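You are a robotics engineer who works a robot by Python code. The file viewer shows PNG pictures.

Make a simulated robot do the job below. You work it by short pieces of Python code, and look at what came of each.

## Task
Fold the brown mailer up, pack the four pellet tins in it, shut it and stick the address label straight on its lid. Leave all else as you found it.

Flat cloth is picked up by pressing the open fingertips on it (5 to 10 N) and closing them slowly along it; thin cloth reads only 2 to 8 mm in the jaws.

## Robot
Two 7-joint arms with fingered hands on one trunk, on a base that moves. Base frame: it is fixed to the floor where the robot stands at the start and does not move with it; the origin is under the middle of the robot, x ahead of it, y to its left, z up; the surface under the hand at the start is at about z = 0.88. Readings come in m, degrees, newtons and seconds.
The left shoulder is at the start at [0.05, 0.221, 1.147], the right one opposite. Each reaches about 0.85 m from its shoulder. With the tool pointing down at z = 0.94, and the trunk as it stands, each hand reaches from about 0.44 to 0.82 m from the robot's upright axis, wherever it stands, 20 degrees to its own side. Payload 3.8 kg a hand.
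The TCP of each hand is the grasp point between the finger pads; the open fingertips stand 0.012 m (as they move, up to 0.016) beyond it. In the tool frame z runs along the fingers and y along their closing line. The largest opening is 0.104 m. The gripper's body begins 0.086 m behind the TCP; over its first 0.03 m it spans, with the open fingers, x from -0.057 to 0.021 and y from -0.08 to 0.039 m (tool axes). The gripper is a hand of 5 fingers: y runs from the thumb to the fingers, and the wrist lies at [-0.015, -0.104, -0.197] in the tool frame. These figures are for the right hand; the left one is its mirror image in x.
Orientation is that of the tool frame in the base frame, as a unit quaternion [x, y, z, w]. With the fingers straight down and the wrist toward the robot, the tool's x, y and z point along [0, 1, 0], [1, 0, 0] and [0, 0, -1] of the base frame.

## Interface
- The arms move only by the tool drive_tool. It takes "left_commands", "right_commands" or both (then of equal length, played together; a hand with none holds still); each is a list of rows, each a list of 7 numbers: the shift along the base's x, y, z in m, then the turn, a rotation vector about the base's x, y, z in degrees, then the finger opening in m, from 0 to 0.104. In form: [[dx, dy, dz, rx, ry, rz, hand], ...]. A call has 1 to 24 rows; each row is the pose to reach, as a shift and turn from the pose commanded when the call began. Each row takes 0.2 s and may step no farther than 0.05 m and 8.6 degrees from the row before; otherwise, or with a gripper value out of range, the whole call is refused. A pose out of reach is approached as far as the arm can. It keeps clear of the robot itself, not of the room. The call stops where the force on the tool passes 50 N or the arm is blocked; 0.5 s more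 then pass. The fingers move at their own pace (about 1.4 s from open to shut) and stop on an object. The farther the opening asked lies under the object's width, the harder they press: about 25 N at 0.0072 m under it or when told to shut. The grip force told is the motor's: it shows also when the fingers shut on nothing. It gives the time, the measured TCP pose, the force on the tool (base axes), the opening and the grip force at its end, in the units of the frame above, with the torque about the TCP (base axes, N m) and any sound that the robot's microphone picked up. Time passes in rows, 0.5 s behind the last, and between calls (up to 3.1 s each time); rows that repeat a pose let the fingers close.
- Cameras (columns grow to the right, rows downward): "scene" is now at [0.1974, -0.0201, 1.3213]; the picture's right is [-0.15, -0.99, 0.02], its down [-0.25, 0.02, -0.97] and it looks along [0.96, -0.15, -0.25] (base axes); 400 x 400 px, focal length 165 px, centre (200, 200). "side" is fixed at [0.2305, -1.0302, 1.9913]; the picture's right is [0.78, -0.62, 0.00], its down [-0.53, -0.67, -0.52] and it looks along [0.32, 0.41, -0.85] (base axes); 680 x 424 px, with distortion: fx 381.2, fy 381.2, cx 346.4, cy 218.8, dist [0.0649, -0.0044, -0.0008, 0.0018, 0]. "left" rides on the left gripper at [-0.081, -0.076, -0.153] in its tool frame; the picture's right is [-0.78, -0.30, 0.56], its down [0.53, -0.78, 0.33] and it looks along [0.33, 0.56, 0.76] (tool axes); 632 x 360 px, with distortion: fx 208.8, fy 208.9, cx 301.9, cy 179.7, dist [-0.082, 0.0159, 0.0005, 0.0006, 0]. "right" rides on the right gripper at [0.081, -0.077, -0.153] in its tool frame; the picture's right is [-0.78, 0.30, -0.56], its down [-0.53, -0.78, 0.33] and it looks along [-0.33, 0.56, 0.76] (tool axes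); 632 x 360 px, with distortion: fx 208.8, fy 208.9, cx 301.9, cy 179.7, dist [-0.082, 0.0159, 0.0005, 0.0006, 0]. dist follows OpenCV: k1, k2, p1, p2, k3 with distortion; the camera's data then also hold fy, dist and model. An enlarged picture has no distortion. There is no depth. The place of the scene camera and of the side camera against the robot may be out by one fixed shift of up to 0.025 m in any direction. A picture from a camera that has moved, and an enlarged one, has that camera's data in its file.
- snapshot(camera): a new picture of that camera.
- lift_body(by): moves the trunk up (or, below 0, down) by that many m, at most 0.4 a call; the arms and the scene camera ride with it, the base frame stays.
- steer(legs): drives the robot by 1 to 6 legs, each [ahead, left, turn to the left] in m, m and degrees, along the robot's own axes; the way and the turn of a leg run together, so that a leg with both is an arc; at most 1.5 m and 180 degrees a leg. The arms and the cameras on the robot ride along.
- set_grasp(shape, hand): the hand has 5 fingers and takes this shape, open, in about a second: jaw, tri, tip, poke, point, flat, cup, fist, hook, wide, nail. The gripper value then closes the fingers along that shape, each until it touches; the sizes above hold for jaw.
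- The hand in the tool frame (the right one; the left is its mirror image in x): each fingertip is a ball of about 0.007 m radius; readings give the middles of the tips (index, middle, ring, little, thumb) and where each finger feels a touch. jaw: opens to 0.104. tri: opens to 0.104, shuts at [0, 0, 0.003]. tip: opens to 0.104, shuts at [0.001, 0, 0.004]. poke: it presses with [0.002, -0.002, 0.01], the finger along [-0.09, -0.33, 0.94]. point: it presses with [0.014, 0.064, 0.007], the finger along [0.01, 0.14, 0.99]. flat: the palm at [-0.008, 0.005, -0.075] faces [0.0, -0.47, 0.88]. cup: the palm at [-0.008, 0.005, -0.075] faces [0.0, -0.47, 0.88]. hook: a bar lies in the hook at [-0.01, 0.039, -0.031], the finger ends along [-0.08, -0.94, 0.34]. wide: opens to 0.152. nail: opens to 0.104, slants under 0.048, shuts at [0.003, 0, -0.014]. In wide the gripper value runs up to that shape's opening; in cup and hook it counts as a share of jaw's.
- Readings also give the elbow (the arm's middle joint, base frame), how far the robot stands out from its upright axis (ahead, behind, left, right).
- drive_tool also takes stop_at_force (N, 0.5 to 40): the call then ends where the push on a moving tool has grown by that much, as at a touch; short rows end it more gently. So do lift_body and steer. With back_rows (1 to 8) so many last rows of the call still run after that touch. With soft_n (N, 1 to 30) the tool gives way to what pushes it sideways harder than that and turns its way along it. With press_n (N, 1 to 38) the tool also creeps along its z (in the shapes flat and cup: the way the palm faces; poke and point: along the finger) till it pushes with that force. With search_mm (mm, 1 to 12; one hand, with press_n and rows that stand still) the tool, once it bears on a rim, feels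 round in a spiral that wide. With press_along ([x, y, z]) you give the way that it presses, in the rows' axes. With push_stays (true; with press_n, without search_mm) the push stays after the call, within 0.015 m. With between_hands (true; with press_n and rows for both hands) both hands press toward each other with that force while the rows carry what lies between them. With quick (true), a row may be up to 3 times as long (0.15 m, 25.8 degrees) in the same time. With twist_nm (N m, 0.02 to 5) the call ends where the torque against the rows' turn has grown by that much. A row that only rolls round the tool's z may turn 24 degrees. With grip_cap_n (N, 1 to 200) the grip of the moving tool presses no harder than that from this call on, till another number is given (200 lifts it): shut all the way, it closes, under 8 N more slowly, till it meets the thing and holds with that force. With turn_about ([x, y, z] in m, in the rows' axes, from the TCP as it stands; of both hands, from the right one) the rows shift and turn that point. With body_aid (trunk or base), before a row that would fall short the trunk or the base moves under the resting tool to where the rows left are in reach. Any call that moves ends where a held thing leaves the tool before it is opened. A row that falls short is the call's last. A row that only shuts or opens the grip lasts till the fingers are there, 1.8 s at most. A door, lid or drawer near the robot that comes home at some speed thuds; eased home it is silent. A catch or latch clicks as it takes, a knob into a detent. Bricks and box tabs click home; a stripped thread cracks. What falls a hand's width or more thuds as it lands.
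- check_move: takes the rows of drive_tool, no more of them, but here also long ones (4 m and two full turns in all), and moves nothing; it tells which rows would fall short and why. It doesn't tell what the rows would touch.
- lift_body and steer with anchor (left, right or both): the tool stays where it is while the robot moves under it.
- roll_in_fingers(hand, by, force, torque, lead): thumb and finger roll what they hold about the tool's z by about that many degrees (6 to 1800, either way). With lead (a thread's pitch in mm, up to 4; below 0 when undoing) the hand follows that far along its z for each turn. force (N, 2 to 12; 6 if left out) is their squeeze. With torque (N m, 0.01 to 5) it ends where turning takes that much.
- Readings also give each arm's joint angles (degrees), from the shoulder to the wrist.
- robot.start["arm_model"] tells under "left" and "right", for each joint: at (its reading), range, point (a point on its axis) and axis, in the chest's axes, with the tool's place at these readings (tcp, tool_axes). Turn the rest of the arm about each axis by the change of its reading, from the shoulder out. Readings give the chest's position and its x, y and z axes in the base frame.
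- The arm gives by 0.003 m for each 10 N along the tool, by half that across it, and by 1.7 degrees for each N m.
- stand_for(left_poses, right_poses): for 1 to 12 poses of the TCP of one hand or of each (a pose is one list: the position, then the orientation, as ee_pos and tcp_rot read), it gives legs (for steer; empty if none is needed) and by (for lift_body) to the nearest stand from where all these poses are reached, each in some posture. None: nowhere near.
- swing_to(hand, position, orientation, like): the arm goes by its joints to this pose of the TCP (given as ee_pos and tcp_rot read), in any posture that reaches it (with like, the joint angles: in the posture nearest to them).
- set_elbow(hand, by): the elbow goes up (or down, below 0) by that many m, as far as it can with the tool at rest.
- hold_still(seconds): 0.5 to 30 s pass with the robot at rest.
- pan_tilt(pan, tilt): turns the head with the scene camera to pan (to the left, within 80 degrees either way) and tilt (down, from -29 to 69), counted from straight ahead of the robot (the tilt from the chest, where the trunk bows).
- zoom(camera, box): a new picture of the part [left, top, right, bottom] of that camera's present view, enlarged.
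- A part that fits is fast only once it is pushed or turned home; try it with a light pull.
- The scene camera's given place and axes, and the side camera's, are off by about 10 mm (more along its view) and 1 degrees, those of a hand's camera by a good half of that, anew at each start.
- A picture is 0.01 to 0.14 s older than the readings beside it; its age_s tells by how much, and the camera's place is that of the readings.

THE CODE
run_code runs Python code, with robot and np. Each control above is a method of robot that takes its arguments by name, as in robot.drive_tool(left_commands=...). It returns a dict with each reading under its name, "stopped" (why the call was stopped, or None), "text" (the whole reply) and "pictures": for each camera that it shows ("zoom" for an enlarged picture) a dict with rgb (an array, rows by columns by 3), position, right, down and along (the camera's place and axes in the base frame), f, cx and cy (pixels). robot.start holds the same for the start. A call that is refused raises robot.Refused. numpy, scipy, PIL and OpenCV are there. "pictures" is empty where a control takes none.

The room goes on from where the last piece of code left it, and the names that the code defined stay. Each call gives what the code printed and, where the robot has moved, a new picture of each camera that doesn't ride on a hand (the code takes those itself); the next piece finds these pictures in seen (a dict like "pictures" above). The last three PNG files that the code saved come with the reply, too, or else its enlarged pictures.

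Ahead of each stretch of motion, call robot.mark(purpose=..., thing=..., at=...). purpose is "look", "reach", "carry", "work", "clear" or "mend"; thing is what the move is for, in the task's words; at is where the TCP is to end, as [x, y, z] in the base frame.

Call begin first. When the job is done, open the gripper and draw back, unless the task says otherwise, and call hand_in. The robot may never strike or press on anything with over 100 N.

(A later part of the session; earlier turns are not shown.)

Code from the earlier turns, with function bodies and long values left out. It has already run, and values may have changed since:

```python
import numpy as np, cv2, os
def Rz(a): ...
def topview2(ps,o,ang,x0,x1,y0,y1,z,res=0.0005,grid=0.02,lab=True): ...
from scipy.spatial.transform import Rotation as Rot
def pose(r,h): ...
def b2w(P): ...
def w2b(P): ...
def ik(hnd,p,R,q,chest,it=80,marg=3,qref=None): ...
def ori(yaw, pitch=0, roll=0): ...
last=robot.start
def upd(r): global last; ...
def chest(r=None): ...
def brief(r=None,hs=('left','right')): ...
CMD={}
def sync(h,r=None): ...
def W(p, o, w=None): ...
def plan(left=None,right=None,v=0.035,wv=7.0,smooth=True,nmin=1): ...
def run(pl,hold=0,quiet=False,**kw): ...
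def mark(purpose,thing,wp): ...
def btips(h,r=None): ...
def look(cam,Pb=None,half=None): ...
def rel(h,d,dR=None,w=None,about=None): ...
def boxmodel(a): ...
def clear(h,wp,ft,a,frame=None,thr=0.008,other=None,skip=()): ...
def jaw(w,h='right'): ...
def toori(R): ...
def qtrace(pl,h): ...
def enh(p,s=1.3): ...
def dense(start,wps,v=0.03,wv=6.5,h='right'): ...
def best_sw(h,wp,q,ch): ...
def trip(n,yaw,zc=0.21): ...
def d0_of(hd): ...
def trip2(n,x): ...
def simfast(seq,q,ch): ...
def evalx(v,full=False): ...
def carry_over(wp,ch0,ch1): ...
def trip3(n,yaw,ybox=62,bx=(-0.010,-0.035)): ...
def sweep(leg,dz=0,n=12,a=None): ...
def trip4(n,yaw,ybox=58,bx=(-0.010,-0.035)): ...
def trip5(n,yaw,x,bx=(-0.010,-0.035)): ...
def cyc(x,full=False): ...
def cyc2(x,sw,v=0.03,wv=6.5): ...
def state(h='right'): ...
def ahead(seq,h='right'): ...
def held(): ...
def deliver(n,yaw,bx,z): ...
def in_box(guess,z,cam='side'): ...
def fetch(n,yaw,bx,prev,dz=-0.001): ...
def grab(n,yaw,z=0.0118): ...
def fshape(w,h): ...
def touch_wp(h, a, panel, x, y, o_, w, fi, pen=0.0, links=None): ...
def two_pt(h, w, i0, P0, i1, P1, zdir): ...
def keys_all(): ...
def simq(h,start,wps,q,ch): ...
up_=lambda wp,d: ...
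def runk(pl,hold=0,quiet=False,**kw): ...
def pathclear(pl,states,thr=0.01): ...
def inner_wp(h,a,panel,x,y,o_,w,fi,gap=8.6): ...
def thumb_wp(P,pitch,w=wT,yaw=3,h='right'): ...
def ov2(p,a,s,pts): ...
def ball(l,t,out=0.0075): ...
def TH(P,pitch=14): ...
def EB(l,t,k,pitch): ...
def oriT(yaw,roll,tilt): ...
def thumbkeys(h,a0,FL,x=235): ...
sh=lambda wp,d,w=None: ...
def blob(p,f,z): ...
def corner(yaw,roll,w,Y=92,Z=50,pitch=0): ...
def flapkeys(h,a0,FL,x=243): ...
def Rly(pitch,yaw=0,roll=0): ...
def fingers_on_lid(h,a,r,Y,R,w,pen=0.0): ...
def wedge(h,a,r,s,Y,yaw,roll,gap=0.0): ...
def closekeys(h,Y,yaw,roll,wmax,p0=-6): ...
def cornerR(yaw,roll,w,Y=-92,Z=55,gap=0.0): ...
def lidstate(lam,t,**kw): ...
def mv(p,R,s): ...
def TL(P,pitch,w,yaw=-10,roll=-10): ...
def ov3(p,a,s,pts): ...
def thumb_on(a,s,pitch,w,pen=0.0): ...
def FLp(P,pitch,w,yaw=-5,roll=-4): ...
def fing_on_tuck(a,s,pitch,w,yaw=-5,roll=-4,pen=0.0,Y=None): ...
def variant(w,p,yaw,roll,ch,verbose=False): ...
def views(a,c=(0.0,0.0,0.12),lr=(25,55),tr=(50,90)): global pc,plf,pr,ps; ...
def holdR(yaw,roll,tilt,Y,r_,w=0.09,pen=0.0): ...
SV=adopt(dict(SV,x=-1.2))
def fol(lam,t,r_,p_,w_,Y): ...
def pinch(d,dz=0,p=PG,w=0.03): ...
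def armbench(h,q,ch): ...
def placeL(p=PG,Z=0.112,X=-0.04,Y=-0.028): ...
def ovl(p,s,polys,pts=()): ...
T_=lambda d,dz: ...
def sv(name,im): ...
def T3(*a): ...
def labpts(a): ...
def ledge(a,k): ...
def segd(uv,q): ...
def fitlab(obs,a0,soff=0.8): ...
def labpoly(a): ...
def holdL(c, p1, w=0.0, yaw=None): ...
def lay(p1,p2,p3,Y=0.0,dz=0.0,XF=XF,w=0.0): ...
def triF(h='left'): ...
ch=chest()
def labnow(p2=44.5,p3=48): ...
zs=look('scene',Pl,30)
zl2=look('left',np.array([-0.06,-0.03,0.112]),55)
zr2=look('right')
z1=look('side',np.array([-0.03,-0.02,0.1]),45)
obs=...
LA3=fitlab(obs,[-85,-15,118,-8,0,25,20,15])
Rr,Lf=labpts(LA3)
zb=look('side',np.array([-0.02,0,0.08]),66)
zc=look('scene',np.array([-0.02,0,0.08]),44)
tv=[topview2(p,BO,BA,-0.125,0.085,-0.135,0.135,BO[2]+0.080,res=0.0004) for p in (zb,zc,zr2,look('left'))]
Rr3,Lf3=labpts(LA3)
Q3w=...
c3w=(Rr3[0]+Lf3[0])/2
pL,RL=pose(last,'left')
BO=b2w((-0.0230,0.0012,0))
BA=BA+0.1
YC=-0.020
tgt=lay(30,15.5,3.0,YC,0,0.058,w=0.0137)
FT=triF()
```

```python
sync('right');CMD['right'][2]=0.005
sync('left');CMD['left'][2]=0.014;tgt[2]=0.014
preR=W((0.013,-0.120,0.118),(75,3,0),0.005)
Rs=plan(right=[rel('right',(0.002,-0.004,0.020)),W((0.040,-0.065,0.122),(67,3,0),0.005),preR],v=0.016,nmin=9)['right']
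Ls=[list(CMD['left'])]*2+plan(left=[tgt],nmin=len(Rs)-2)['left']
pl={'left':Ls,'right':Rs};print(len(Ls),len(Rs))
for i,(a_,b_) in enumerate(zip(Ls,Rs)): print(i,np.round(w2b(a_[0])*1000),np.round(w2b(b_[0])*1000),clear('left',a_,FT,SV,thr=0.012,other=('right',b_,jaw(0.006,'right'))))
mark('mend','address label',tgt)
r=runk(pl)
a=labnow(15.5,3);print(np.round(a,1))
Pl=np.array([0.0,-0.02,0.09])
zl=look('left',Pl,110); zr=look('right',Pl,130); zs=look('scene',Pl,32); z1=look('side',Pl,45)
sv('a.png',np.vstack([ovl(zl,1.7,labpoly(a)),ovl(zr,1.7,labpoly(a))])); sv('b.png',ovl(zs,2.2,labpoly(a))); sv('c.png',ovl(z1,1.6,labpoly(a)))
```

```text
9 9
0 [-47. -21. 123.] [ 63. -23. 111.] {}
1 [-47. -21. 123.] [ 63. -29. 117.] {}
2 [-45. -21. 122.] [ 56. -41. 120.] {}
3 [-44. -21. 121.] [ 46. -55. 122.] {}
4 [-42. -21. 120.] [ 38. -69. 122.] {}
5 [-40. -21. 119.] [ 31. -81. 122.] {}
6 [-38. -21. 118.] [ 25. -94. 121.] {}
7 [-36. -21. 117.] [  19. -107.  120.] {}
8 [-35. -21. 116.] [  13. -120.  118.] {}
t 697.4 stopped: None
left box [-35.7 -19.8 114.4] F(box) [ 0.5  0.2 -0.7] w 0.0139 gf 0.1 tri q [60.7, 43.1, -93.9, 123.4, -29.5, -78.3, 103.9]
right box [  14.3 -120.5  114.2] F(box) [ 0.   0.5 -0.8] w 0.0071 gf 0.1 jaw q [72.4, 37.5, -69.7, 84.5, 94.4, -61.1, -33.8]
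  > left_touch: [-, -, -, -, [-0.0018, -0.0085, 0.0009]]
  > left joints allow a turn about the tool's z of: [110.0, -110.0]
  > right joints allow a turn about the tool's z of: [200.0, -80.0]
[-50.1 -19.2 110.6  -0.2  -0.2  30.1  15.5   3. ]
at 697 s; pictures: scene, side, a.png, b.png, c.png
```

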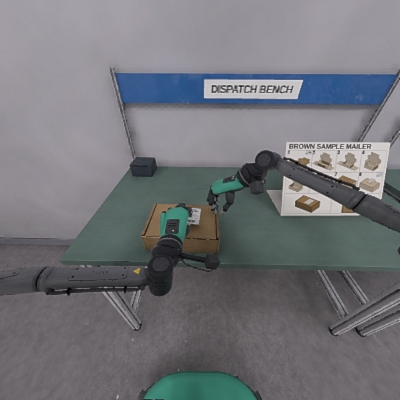

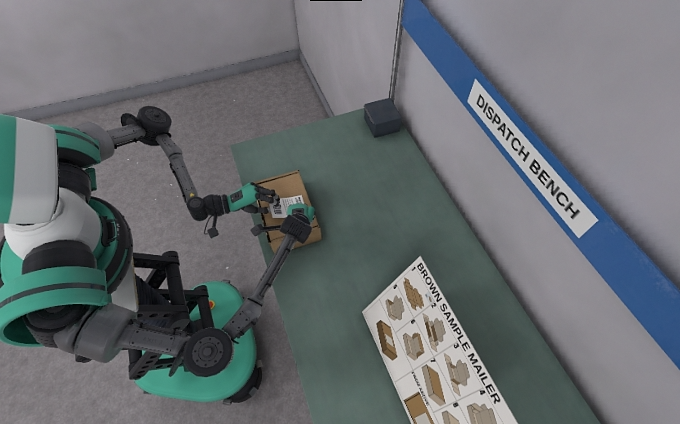

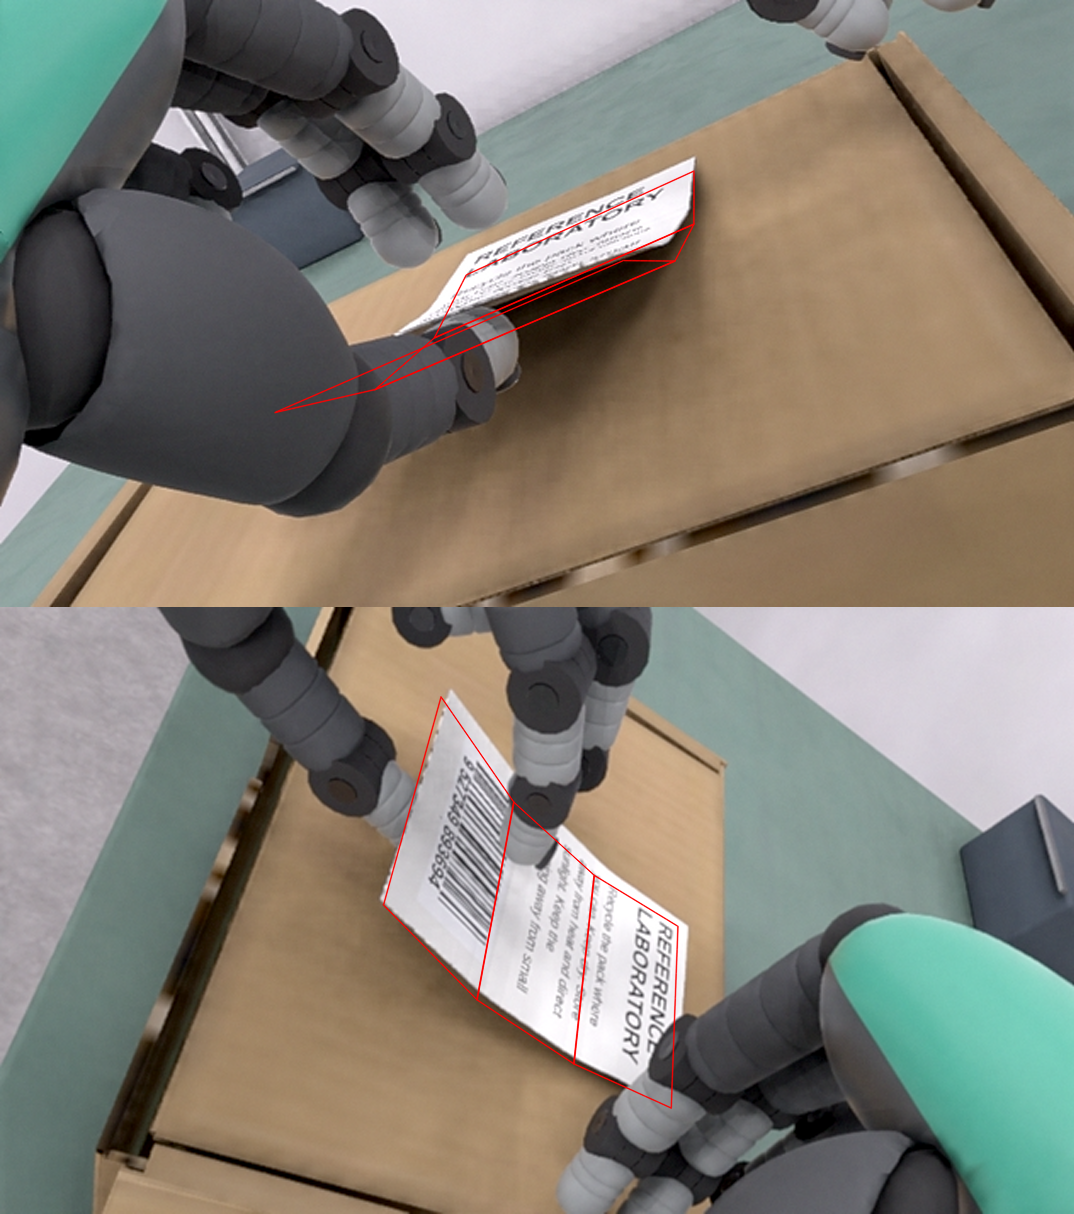

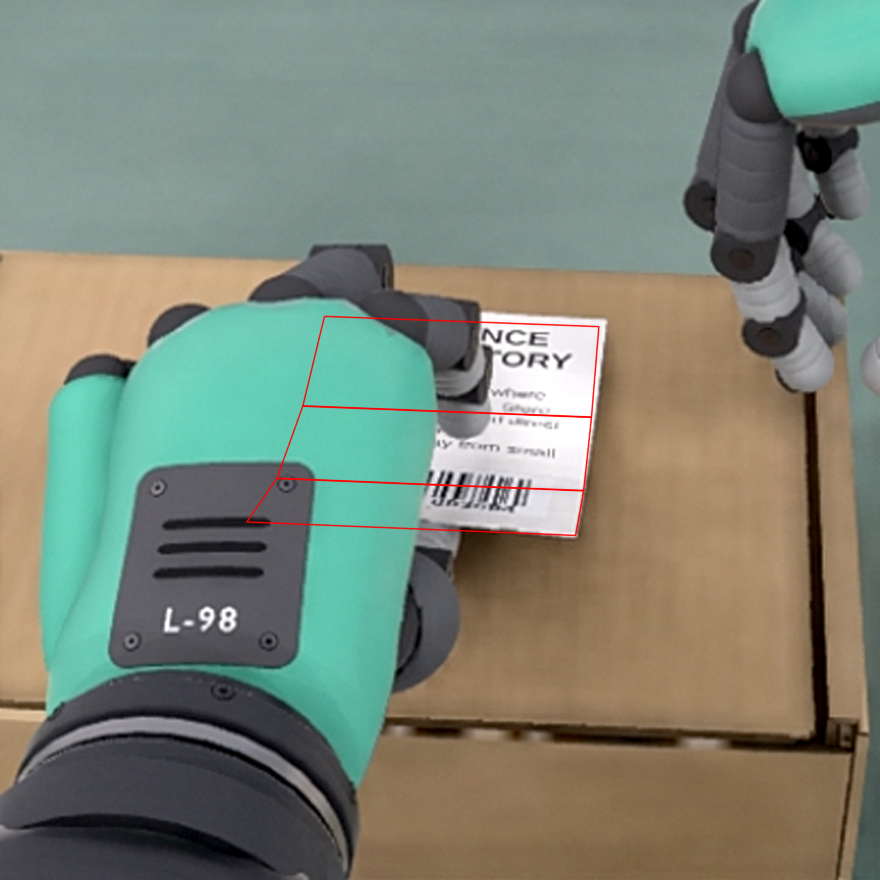

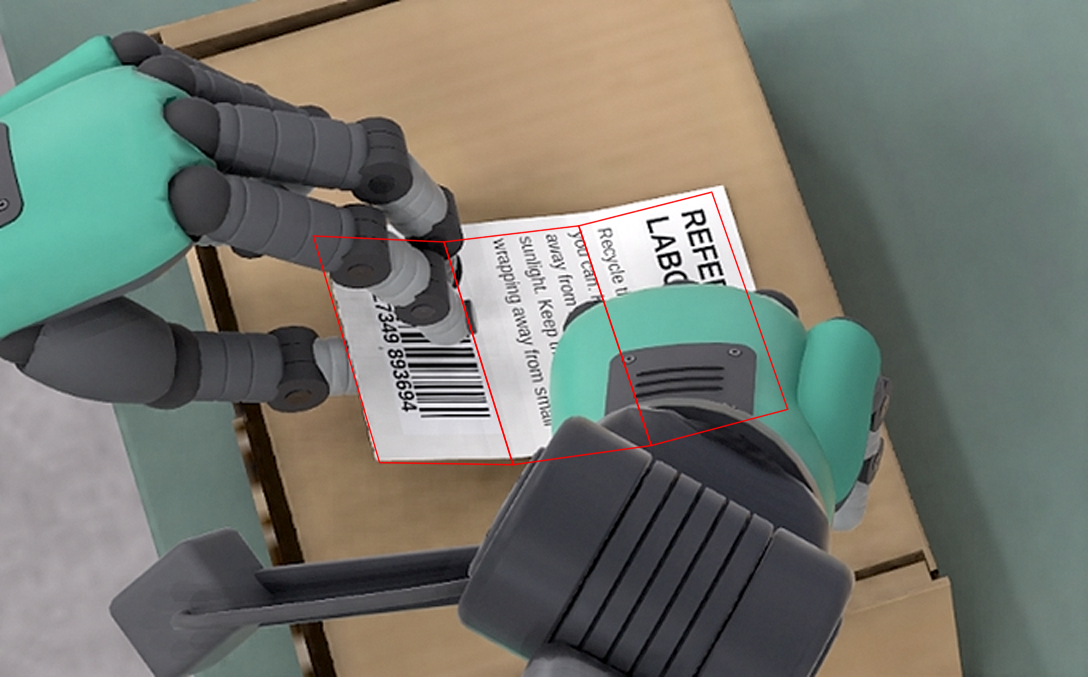

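```python
obs=[(zl,1.7,dict(FR=(695,157),FL=(468,256),NR=(621,256),R=[(690,207),(668,243)],L=[(397,331),(440,305)])),
     (zr,1.7,dict(NL=(451,689-607),NR=(380,897-607),FL=(688,924-607),R=[(476,986-607),(570,1054-607),(625,1083-607)],L=[(580,850-607),(640,897-607)],F=[(685,1010-607)])),
     (z1,1.6,dict(FL=(724,184),NR=(374,459),F=[(758,285)],L=[(470,226),(580,214)],R=[(500,459)],N=[(338,320)])),
     (zs,2.2,dict(FR=(606,319),F=[(484,313)],NR=(577,536),N=[(430,529)]))]
LA4=fitlab(obs,a)
Rr,Lf=labpts(LA4);print(np.round(w2b(Rr)*1000,1),np.round(w2b(Lf)*1000,1))
mark('reach','address label',preR)
r=upd(robot.set_grasp(shape='flat',hand='right'));sync('right')
brief(hs=('right',));FR_=triF('right');print(np.round(FR_*1000,1));print(np.round(btips('right')*1000,1))
zb=look('side',np.array([0,-0.03,0.09]),66); zc=look('scene',np.array([0,-0.05,0.12]),50);zr=look('right');zl=look('left')
sv('a.png',enh(zb,1.6));sv('b.png',enh(zc,2.2));sv('c.png',np.vstack([enh(zl,1.7),enh(zr,1.7)]))
```

```text
fit [-50.1 -19.1 112.6  -1.5   0.8  25.5  15.6   4. ] sd [0.61 0.54 0.65 0.14 0.22 0.59 0.78 0.72] offs {'left': [0.3, -0.2], 'right': [-0.5, -0.4], 'scene': [0.1, 0.8], 'side': [0.2, -0.4]} rms 0.6
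[[-51.2 -56.8 112.2]
 [-17.  -57.5  95.9]
 [ 19.4 -58.4  85.7]
 [ 57.1 -59.4  83. ]] [[-49.1  18.6 113.1]
 [-15.   17.9  96.8]
 [ 21.4  17.1  86.7]
 [ 59.2  16.1  84. ]]
t 698.3 stopped: None
right box [  14.4 -120.   114.5] F(box) [ 0.9  0.1 -0.2] w 0.0002 gf 0.1 flat q [72.5, 37.4, -69.7, 84.4, 94.3, -61.2, -33.8]
  > left_touch: [-, -, -, -, [-0.0014, -0.0082, 0.001]]
[[ 10.7  95.  -22.7]
 [-10.7 102.7 -15.8]
 [-32.5  91.6 -16.8]
 [-56.3  69.2 -28.7]
 [ 45.1  54.4 -46.2]]
[[ 28.  -26.7 142.1]
 [ 50.7 -24.3 135.6]
 [ 68.9 -40.6 135.9]
 [ 86.1 -68.9 146.6]
 [-15.9 -58.3 163.6]]
at 698 s; pictures: scene, side, a.png, b.png, c.png
```

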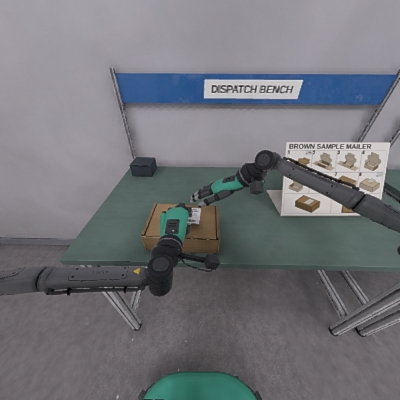

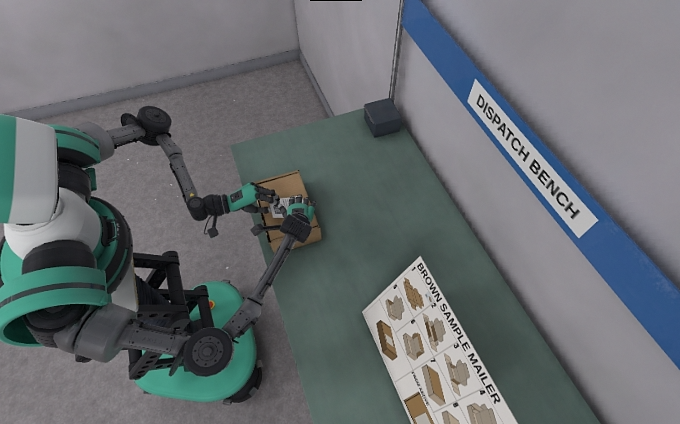

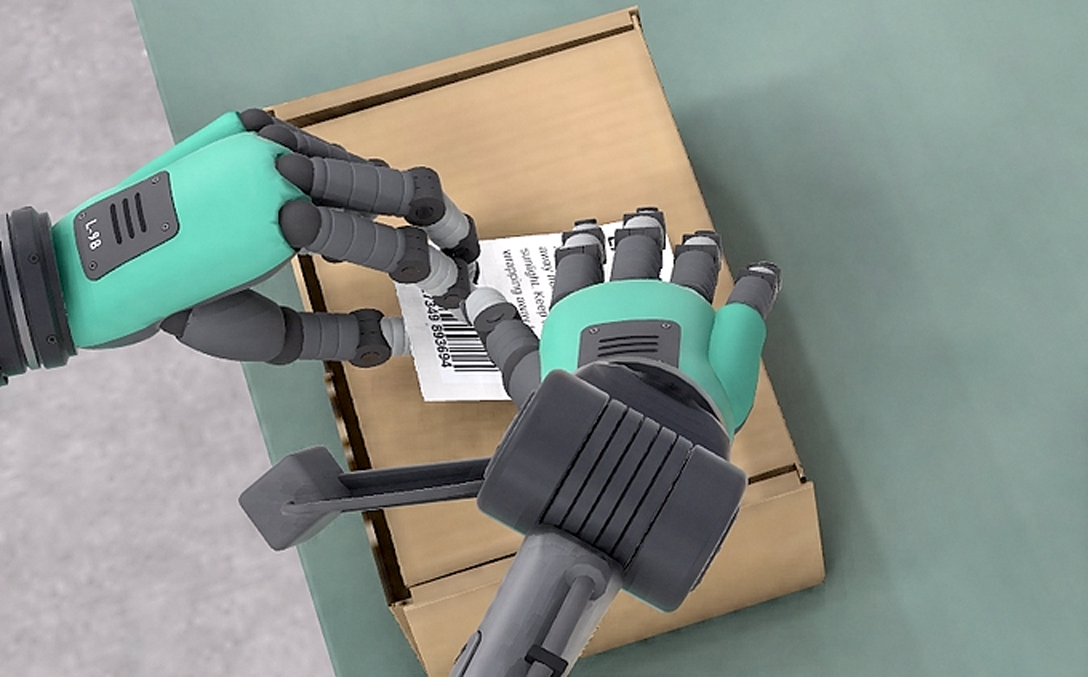

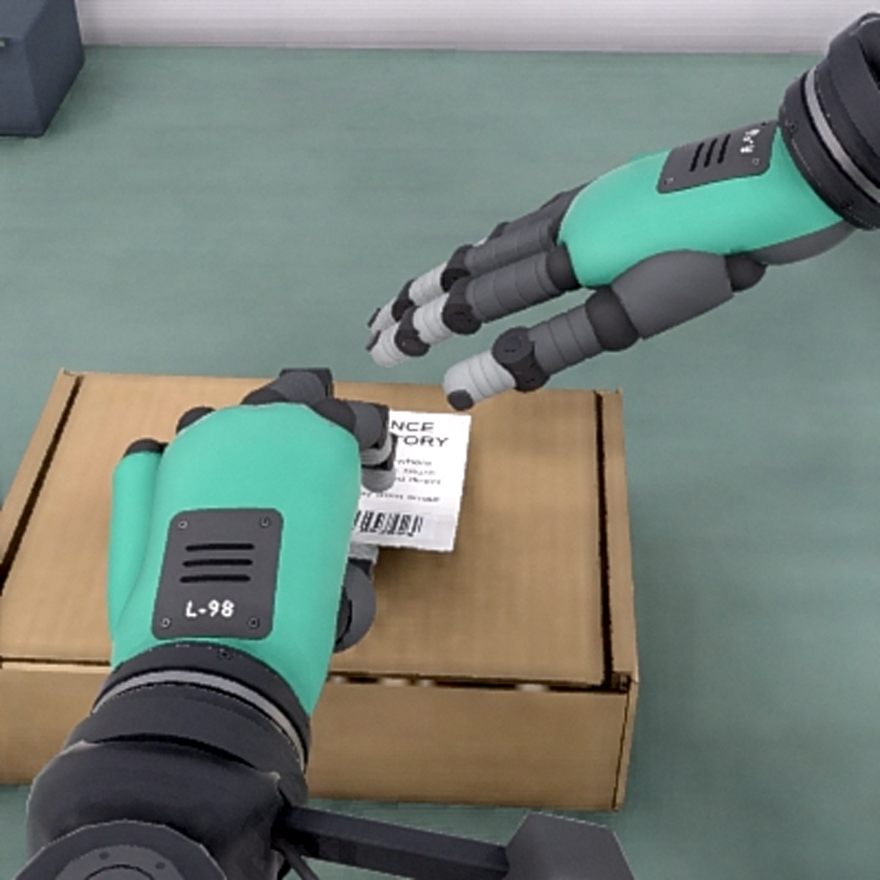

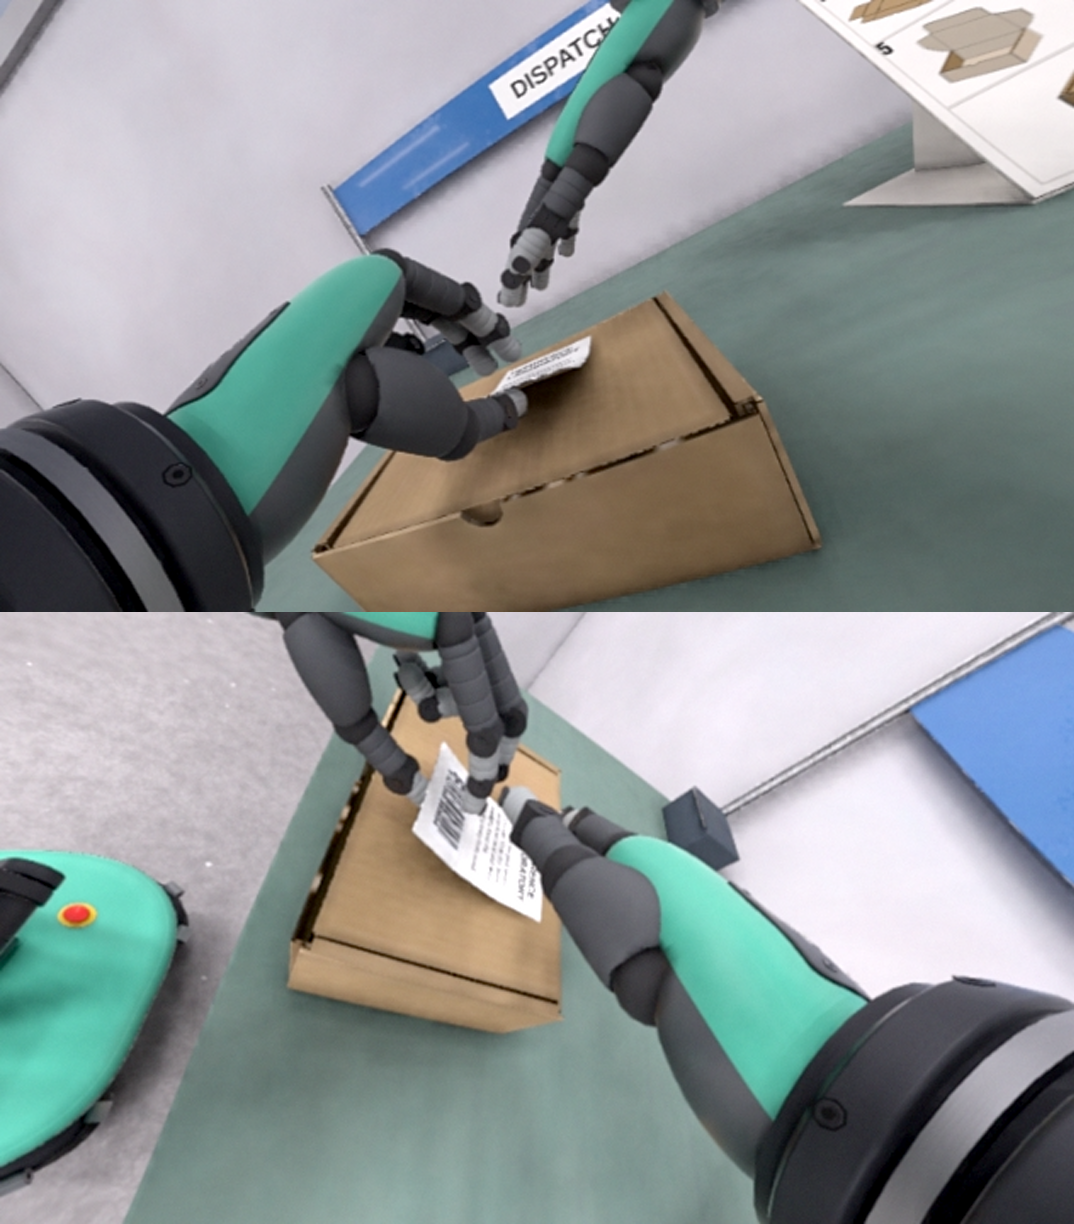

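```python
from scipy.optimize import brentq
def flatR(yaw,pitch):
    ro=brentq(lambda ro:(ori(yaw,pitch,ro)@(FR_[0]-FR_[1]))[2],-40,40);return ori(yaw,pitch,ro),ro
def flatW(X,Y,Z,yaw,pitch):   # X,Y,Z: midpoint of index and middle tip centres
    R,ro=flatR(yaw,pitch);return W(np.array([X,Y,Z])-R@(FR_[0]+FR_[1])/2,R,0.0)
ch=chest()
for yaw in(70,80,90):
  for pitch in(0,-10,-20):
    wp=flatW(0.040,-0.020,0.089,yaw,pitch);q=np.array(last['right_joint angles']);es=[]
    for p,R_,w in dense(CMD['right'],[wp]): q,e,pts=ik('right',p,R_,q,ch,marg=1);es.append(e)
    print(yaw,pitch,round(flatR(yaw,pitch)[1],1),max(es).round(4),np.round(q),np.round(w2b(wp[0]+FR_@wp[1].T)*1000).astype(int).tolist(),clear('right',wp,FR_,None,thr=0.02,other=('left',CMD['left'],FT)))
print(np.round(btips('left')*1000,1))
```

```text
70 0 -17.9 0.0001 [ 71.  41. -79.  99.  63. -50. -13.] [[28, -20, 89], [52, -20, 89], [67, -38, 97], [77, -65, 115], [-23, -44, 101]] {'thumb3-other': 2, 'thumb2-other': 13, 'index1-other': 12, 'index2-other': 13}
70 -10 -20.8 0.0 [ 78.  36. -83.  99.  59. -61.  -5.] [[28, -19, 89], [52, -21, 89], [66, -38, 99], [75, -62, 123], [-24, -38, 105]] {'thumb2-other': 4, 'index1-other': 6, 'index2-other': 9, 'palm-other': 14, 'thumb3-other': -5}
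70 -20 -23.1 0.0 [ 83.  29. -86.  96.  58. -73.  -1.] [[28, -18, 89], [52, -22, 89], [65, -37, 102], [73, -58, 129], [-25, -31, 109]] {'thumb2-other': -6, 'index1-other': 0, 'thumb1-other': 15, 'middle1-other': 18, 'index2-other': 6, 'palm-other': 2, 'thumb3-other': -12}
80 0 -17.9 0.0 [ 70.  39. -76.  91.  77. -50. -35.] [[28, -22, 89], [52, -18, 89], [70, -33, 97], [85, -58, 115], [-18, -55, 101]] {'thumb3-other': 9, 'index1-other': 20, 'index2-other': 20}
80 -10 -20.8 0.0 [ 77.  36. -80.  94.  67. -58. -23.] [[28, -21, 89], [52, -19, 89], [69, -33, 99], [82, -55, 123], [-20, -49, 105]] {'thumb3-other': 2, 'thumb2-other': 14, 'index1-other': 14, 'index2-other': 14}
80 -20 -23.1 0.0 [ 82.  31. -84.  94.  63. -68. -15.] [[28, -20, 89], [52, -20, 89], [68, -33, 102], [79, -52, 129], [-22, -42, 109]] {'thumb2-other': 4, 'index1-other': 8, 'index2-other': 10, 'palm-other': 13, 'thumb3-other': -6}
90 0 -17.9 0.0 [ 70.  35. -72.  82.  88. -54. -56.] [[29, -24, 89], [51, -16, 89], [72, -27, 97], [91, -50, 115], [-11, -64, 101]] {'thumb3-other': 18}
90 -10 -20.8 0.0 [ 76.  34. -78.  87.  77. -58. -42.] [[29, -23, 89], [51, -17, 89], [71, -28, 99], [87, -48, 123], [-14, -59, 105]] {'thumb3-other': 11}
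90 -20 -23.1 0.0 [ 81.  31. -82.  90.  68. -65. -31.] [[28, -22, 89], [52, -18, 89], [70, -28, 102], [84, -45, 129], [-17, -53, 109]] {'thumb3-other': 3, 'thumb2-other': 15, 'index1-other': 14, 'index2-other': 15}
[[-24.9 -28.2 122.5]
 [-23.8 -10.2 121.6]
 [-79.8   9.6 144.4]
 [-85.4  22.4 145.6]
 [-43.9 -21.  102.3]]
at 698 s; pictures: none, as the robot has not moved
```

```python
wpR=flatW(0.040,-0.0205,0.096,95,-5)
print(np.round(w2b(wpR[0]+FR_@wpR[1].T)*1000).astype(int).tolist())
wpL=rel('left',(0,-0.0005,-0.0025),dR=(0,0,1.5),about=FT[4]+np.array([0,0.007,-0.003]));wpL[2]=0.014
CMD['right'][2]=0.0
Rs=plan(right=[flatW(0.043,-0.022,0.118,90,-3),wpR],v=0.012,wv=5,nmin=6)['right']
Ls=plan(left=[wpL],nmin=3)['left'];Ls=Ls+[Ls[-1]]*(len(Rs)-len(Ls))
pl={'left':Ls,'right':Rs};qtrace(pl,'right')
for a_,b_ in zip(Ls,Rs): print(np.round(w2b(b_[0]+FR_[[0,4]]@b_[1].T)*1000).astype(int).tolist(),clear('right',b_,FR_,None,thr=0.015,other=('left',a_,FT)))
```

```text
[[29, -25, 96], [51, -16, 96], [72, -25, 105], [91, -45, 126], [-9, -67, 110]]
right 7 rows worst 0.0001 qmin [ 73  33 -73  80  86 -61 -58] qmax [ 74  36 -70  84  93 -58 -37] end [ 73  33 -73  80  87 -58 -58] maxstep 4.0
[[31, -27, 140], [-13, -60, 160]] {'thumb3-other': 14}
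[[32, -27, 136], [-11, -61, 154]] {'thumb3-other': 14}
[[33, -27, 132], [-9, -63, 148]] {'thumb3-other': 15}
[[33, -26, 126], [-9, -64, 141]] {'thumb3-other': 15}
[[32, -26, 120], [-9, -65, 133]] {'thumb3-other': 14}
[[31, -25, 111], [-9, -66, 124]] {'thumb3-other': 14}
[[29, -25, 96], [-9, -67, 110]] {}
at 698 s; pictures: none, as the robot has not moved
```

```python
wpR=flatW(0.040,-0.0205,0.098,95,-5)
Rs=plan(right=[flatW(0.043,-0.022,0.116,92,-4),wpR],v=0.012,wv=7,nmin=6)['right']
Ls=plan(left=[wpL],nmin=3)['left'];Ls=Ls+[Ls[-1]]*(len(Rs)-len(Ls))
mark('reach','address label',wpR)
r=runk({'left':Ls,'right':Rs})
print(np.round(btips('right')*1000,1));print(np.round(btips('left')*1000,1))
zl=look('left',Pl,120); zr=look('right',Pl,130); zs=look('scene',Pl,32); z1=look('side',Pl,45)
sv('a.png',np.vstack([enh(zl,1.7),enh(zr,1.7)])); sv('b.png',enh(zs,2.2)); sv('c.png',enh(z1,1.6))
```

```text
t 700.1 stopped: None
left box [-34.2 -20.3 113.6] F(box) [-0.5 -0.6  0.3] w 0.0124 gf 0.1 tri q [60.1, 41.9, -93.7, 122.7, -29.7, -80.1, 103.7]
right box [  53.4 -120.4   87.4] F(box) [-0.4  0.2 -0.3] w 0.0002 gf 0.0 flat q [72.6, 32.9, -72.3, 80.0, 86.4, -58.6, -57.7]
  > left_touch: [-, -, -, -, [-0.0011, -0.0081, 0.0009]]
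  > left joints allow a turn about the tool's z of: [110.0, -110.0]
  > right joints allow a turn about the tool's z of: [140.0, -120.0]
[[ 31.5 -27.9  95.2]
 [ 52.6 -12.6 100.1]
 [ 69.5 -19.2 113.7]
 [ 89.2 -40.  134. ]
 [ -5.  -64.8 113.4]]
[[-23.  -28.7 121.5]
 [-22.3 -10.7 120.6]
 [-78.9   7.8 143.3]
 [-84.7  20.4 144.5]
 [-42.2 -22.  101.3]]
at 700 s; pictures: scene, side, a.png, b.png, c.png
```

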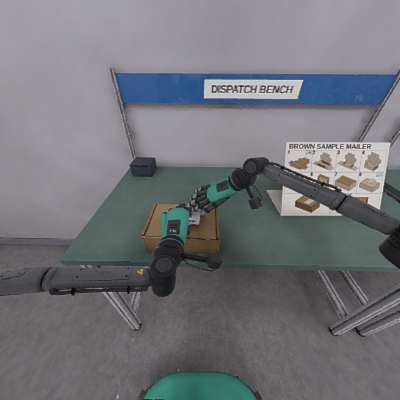

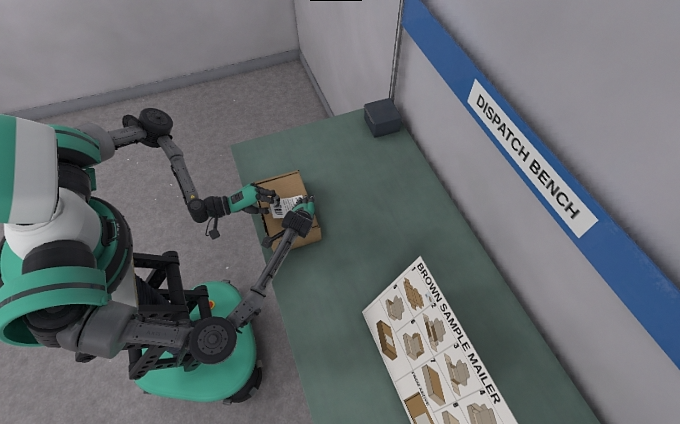

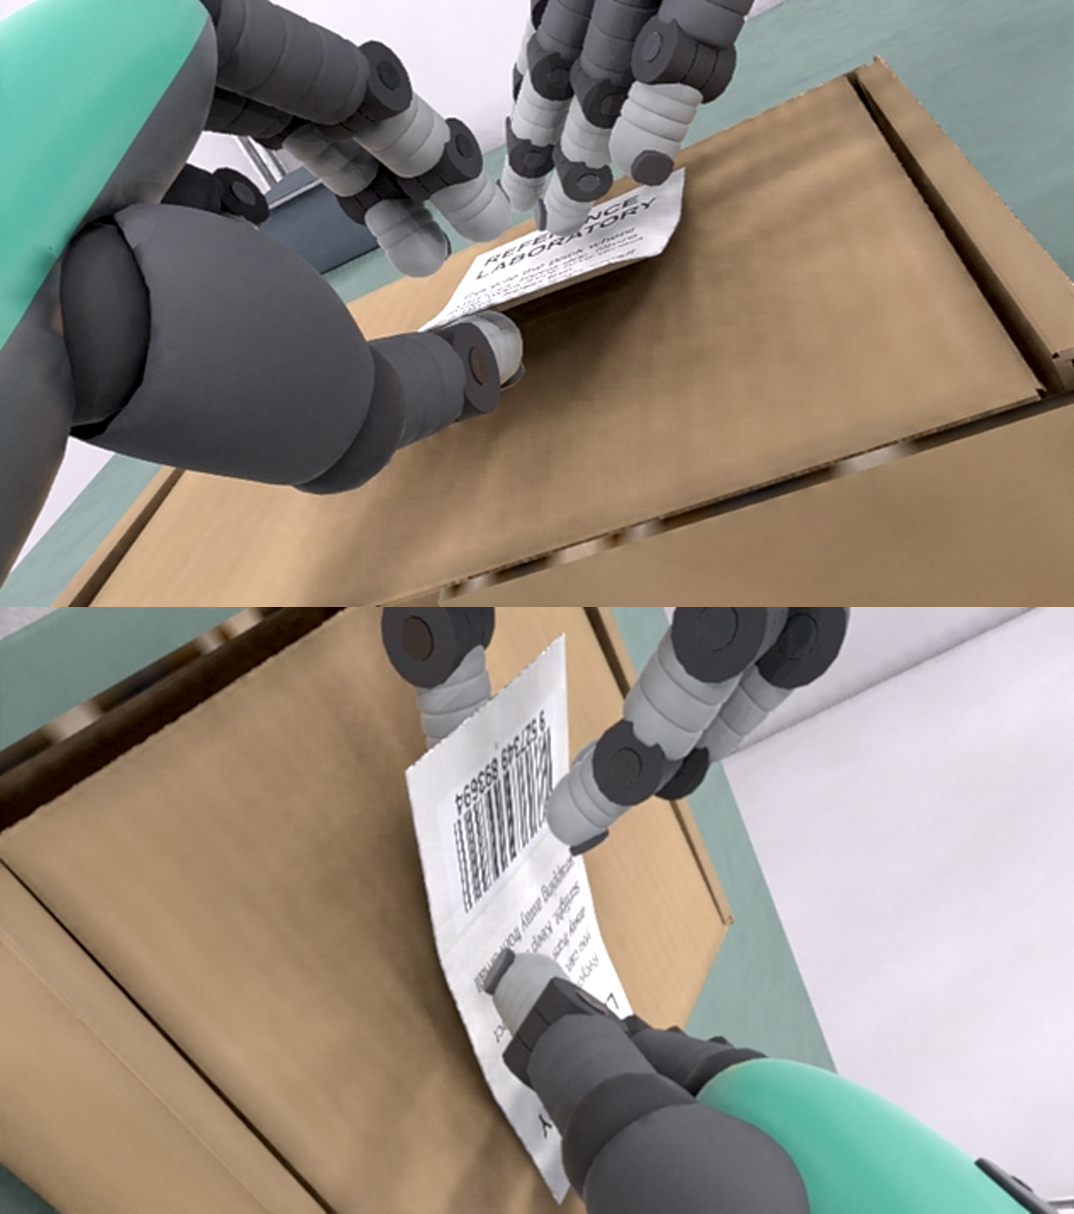

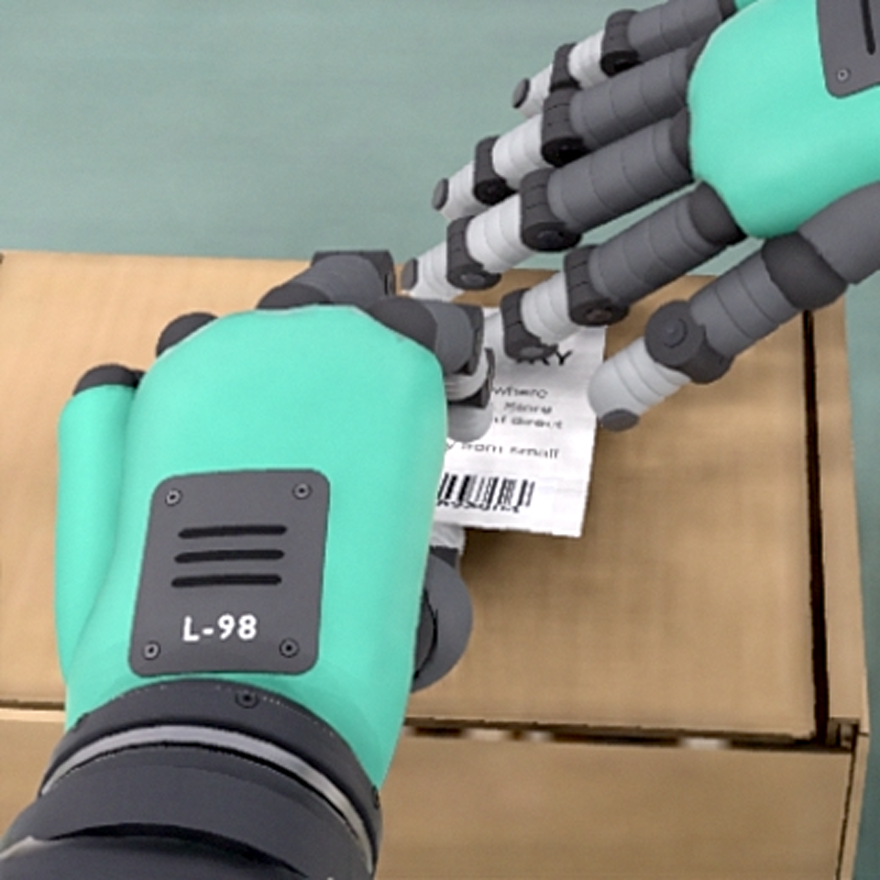

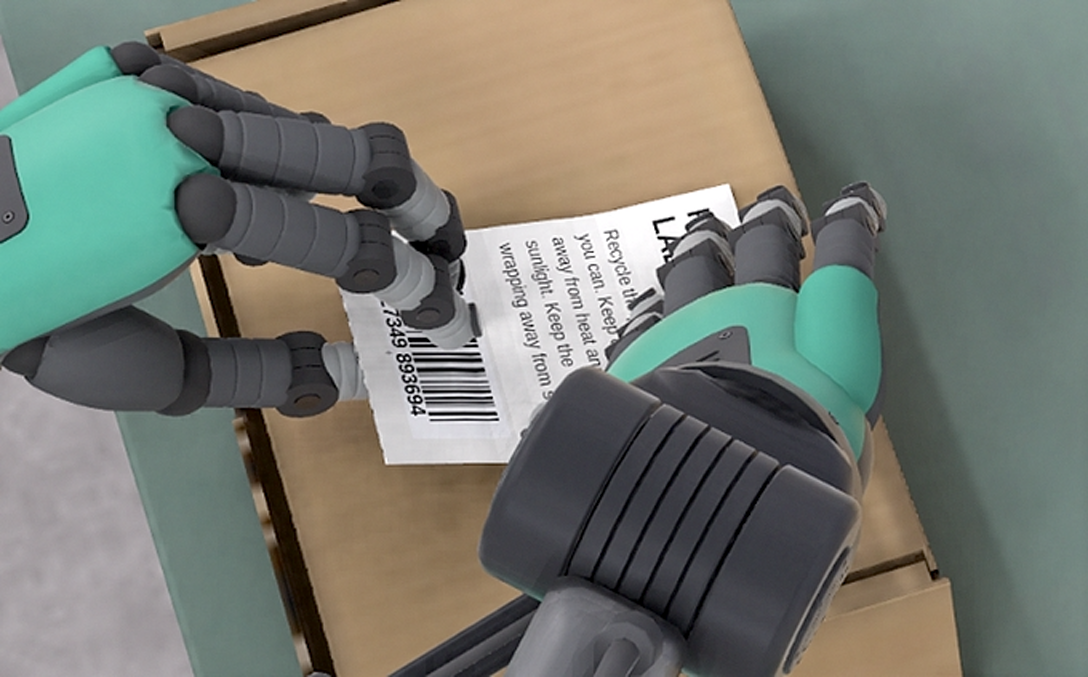

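```python
obs=[(zl,1.7,dict(FR=(684,168),NR=(620,262),R=[(680,220),(662,252)],L=[(420,329),(450,298),(470,265)],F=[(600,207)])),
     (zr,1.7,dict(NL=(565,633-607),NR=(405,772-607),FR=(559,1202-607),R=[(430,935-607),(480,1070-607)],L=[(592,920-607),(628,1010-607)])),
     (z1,1.6,dict(FL=(730,184),NR=(385,464),L=[(480,229),(580,215)],R=[(500,463)],N=[(345,305)])),
     (zs,2.2,dict(NR=(580,537),N=[(440,527)],R=[(604,335),(593,460)]))]
LA5=fitlab(obs,LA4)
Rr,Lf=labpts(LA5);print(np.round(w2b(Rr)*1000,1),np.round(w2b(Lf)*1000,1))
FR_=triF('right');print(np.round(FR_*1000,1))
for yaw,pitch in((95,-5),(90,-5),(88,0)):
    wp=flatW(0.041,-0.0195,0.089,yaw,pitch);print(yaw,pitch,round(flatR(yaw,pitch)[1],1),np.round(w2b(wp[0]+FR_@wp[1].T)*1000).astype(int).tolist(),clear('right',wp,FR_,None,thr=0.02,other=('left',CMD['left'],triF())))
print(toori(Rz(-BA)@pose(last,'right')[1]),flatR(95,-5)[1])
```

```text
fit [-47.8 -19.6 110.4  -1.3   1.9  27.9  13.7   2.5] sd [0.52 0.63 0.7  0.17 0.23 0.66 0.71 0.8 ] offs {'left': [-0.7, -1.0], 'right': [-1.0, -0.1], 'scene': [0.5, 0.5], 'side': [0.1, -0.4]} rms 0.5
[[-48.7 -57.3 109.1]
 [-15.3 -57.5  91.4]
 [ 21.5 -58.   82.5]
 [ 59.3 -58.9  80.8]] [[-46.9  18.1 111.7]
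 [-13.5  18.   94. ]
 [ 23.3  17.4  85. ]
 [ 61.1  16.6  83.3]]
[[ 10.6  92.7 -19.8]
 [-12.1 106.3 -18.2]
 [-31.9  97.7 -24.9]
 [-55.5  74.3 -36.2]
 [ 41.8  56.6 -47.1]]
95 -5 -7.0 [[30, -27, 89], [52, -12, 89], [71, -18, 99], [95, -38, 115], [-1, -64, 115]] {'thumb3-other': 16}
90 -5 -7.0 [[30, -26, 89], [52, -13, 89], [71, -21, 99], [93, -43, 115], [-5, -60, 115]] {'thumb3-other': 11}
88 0 -4.0 [[29, -26, 89], [53, -13, 89], [72, -22, 97], [93, -47, 110], [-5, -61, 114]] {'thumb3-other': 12}
[ 94.9  -4.8 -19.3] -6.980156655786647
at 700 s; pictures: none, as the robot has not moved
```

```python
wpR=flatW(0.041,-0.0195,0.093,93,-5)
mark('work','address label',flatW(0.041,-0.0195,0.088,93,-5))
r=runk(plan(right=[wpR],wv=5),quiet=True);print(np.round(btips('right')*1000,1))
r=run({'right':[list(CMD['right'])]*7},press_n=11,press_along=[0,0,-1],push_stays=True)
brief(hs=('left',))
print(np.round(btips('right')*1000,1))
zl=look('left',Pl,120); zr=look('right',Pl,130); zs=look('scene',Pl,32); z1=look('side',Pl,45)
sv('a.png',np.vstack([enh(zl,1.7),enh(zr,1.7)])); sv('b.png',enh(zs,2.2)); sv('c.png',enh(z1,1.6))
```

```text
[[ 30.2 -27.   92.4]
 [ 52.4 -12.5  92.5]
 [ 71.5 -19.5 102.3]
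 [ 94.3 -40.7 118.5]
 [ -2.8 -62.3 118.6]]
  resync right [  0.5  -0.1 -13.3] 1.6
t 703.0 stopped: None
right box [  47.2 -120.2   69.4] F(box) [-0.9 -1.2  6.4] w 0.0959 gf 0.0 flat q [72.4, 26.9, -70.8, 67.8, 93.3, -66.4, -59.6]
  > left_mean force: [0.41, 0.07, -0.16]
  > right_mean force: [-0.18, -1.36, 4.58]
  > right_still pressing with: 11
  > right_touch: [-, [-0.0102, 0.109, -0.0184], -, -, -]
  > right joints allow a turn about the tool's z of: [200.0, -40.0]
t 703.0 stopped: None
left box [-36.7 -20.8 113.4] F(box) [-0.   0.1 -0.7] w 0.0138 gf 0.0 tri q [60.1, 41.8, -93.8, 122.7, -29.7, -80.2, 103.7]
  > left_mean force: [0.41, 0.07, -0.16]
  > right_mean force: [-0.18, -1.36, 4.58]
  > right_still pressing with: 11
  > right_touch: [-, [-0.0102, 0.109, -0.0184], -, -, -]
  > right joints allow a turn about the tool's z of: [200.0, -40.0]
[[ 27.4 -23.1  90.2]
 [ 50.3  -9.3  87. ]
 [ 71.8 -19.9  92.3]
 [ 94.6 -41.5 108. ]
 [ -2.6 -63.  107.1]]
at 703 s; pictures: scene, side, a.png, b.png, c.png
```

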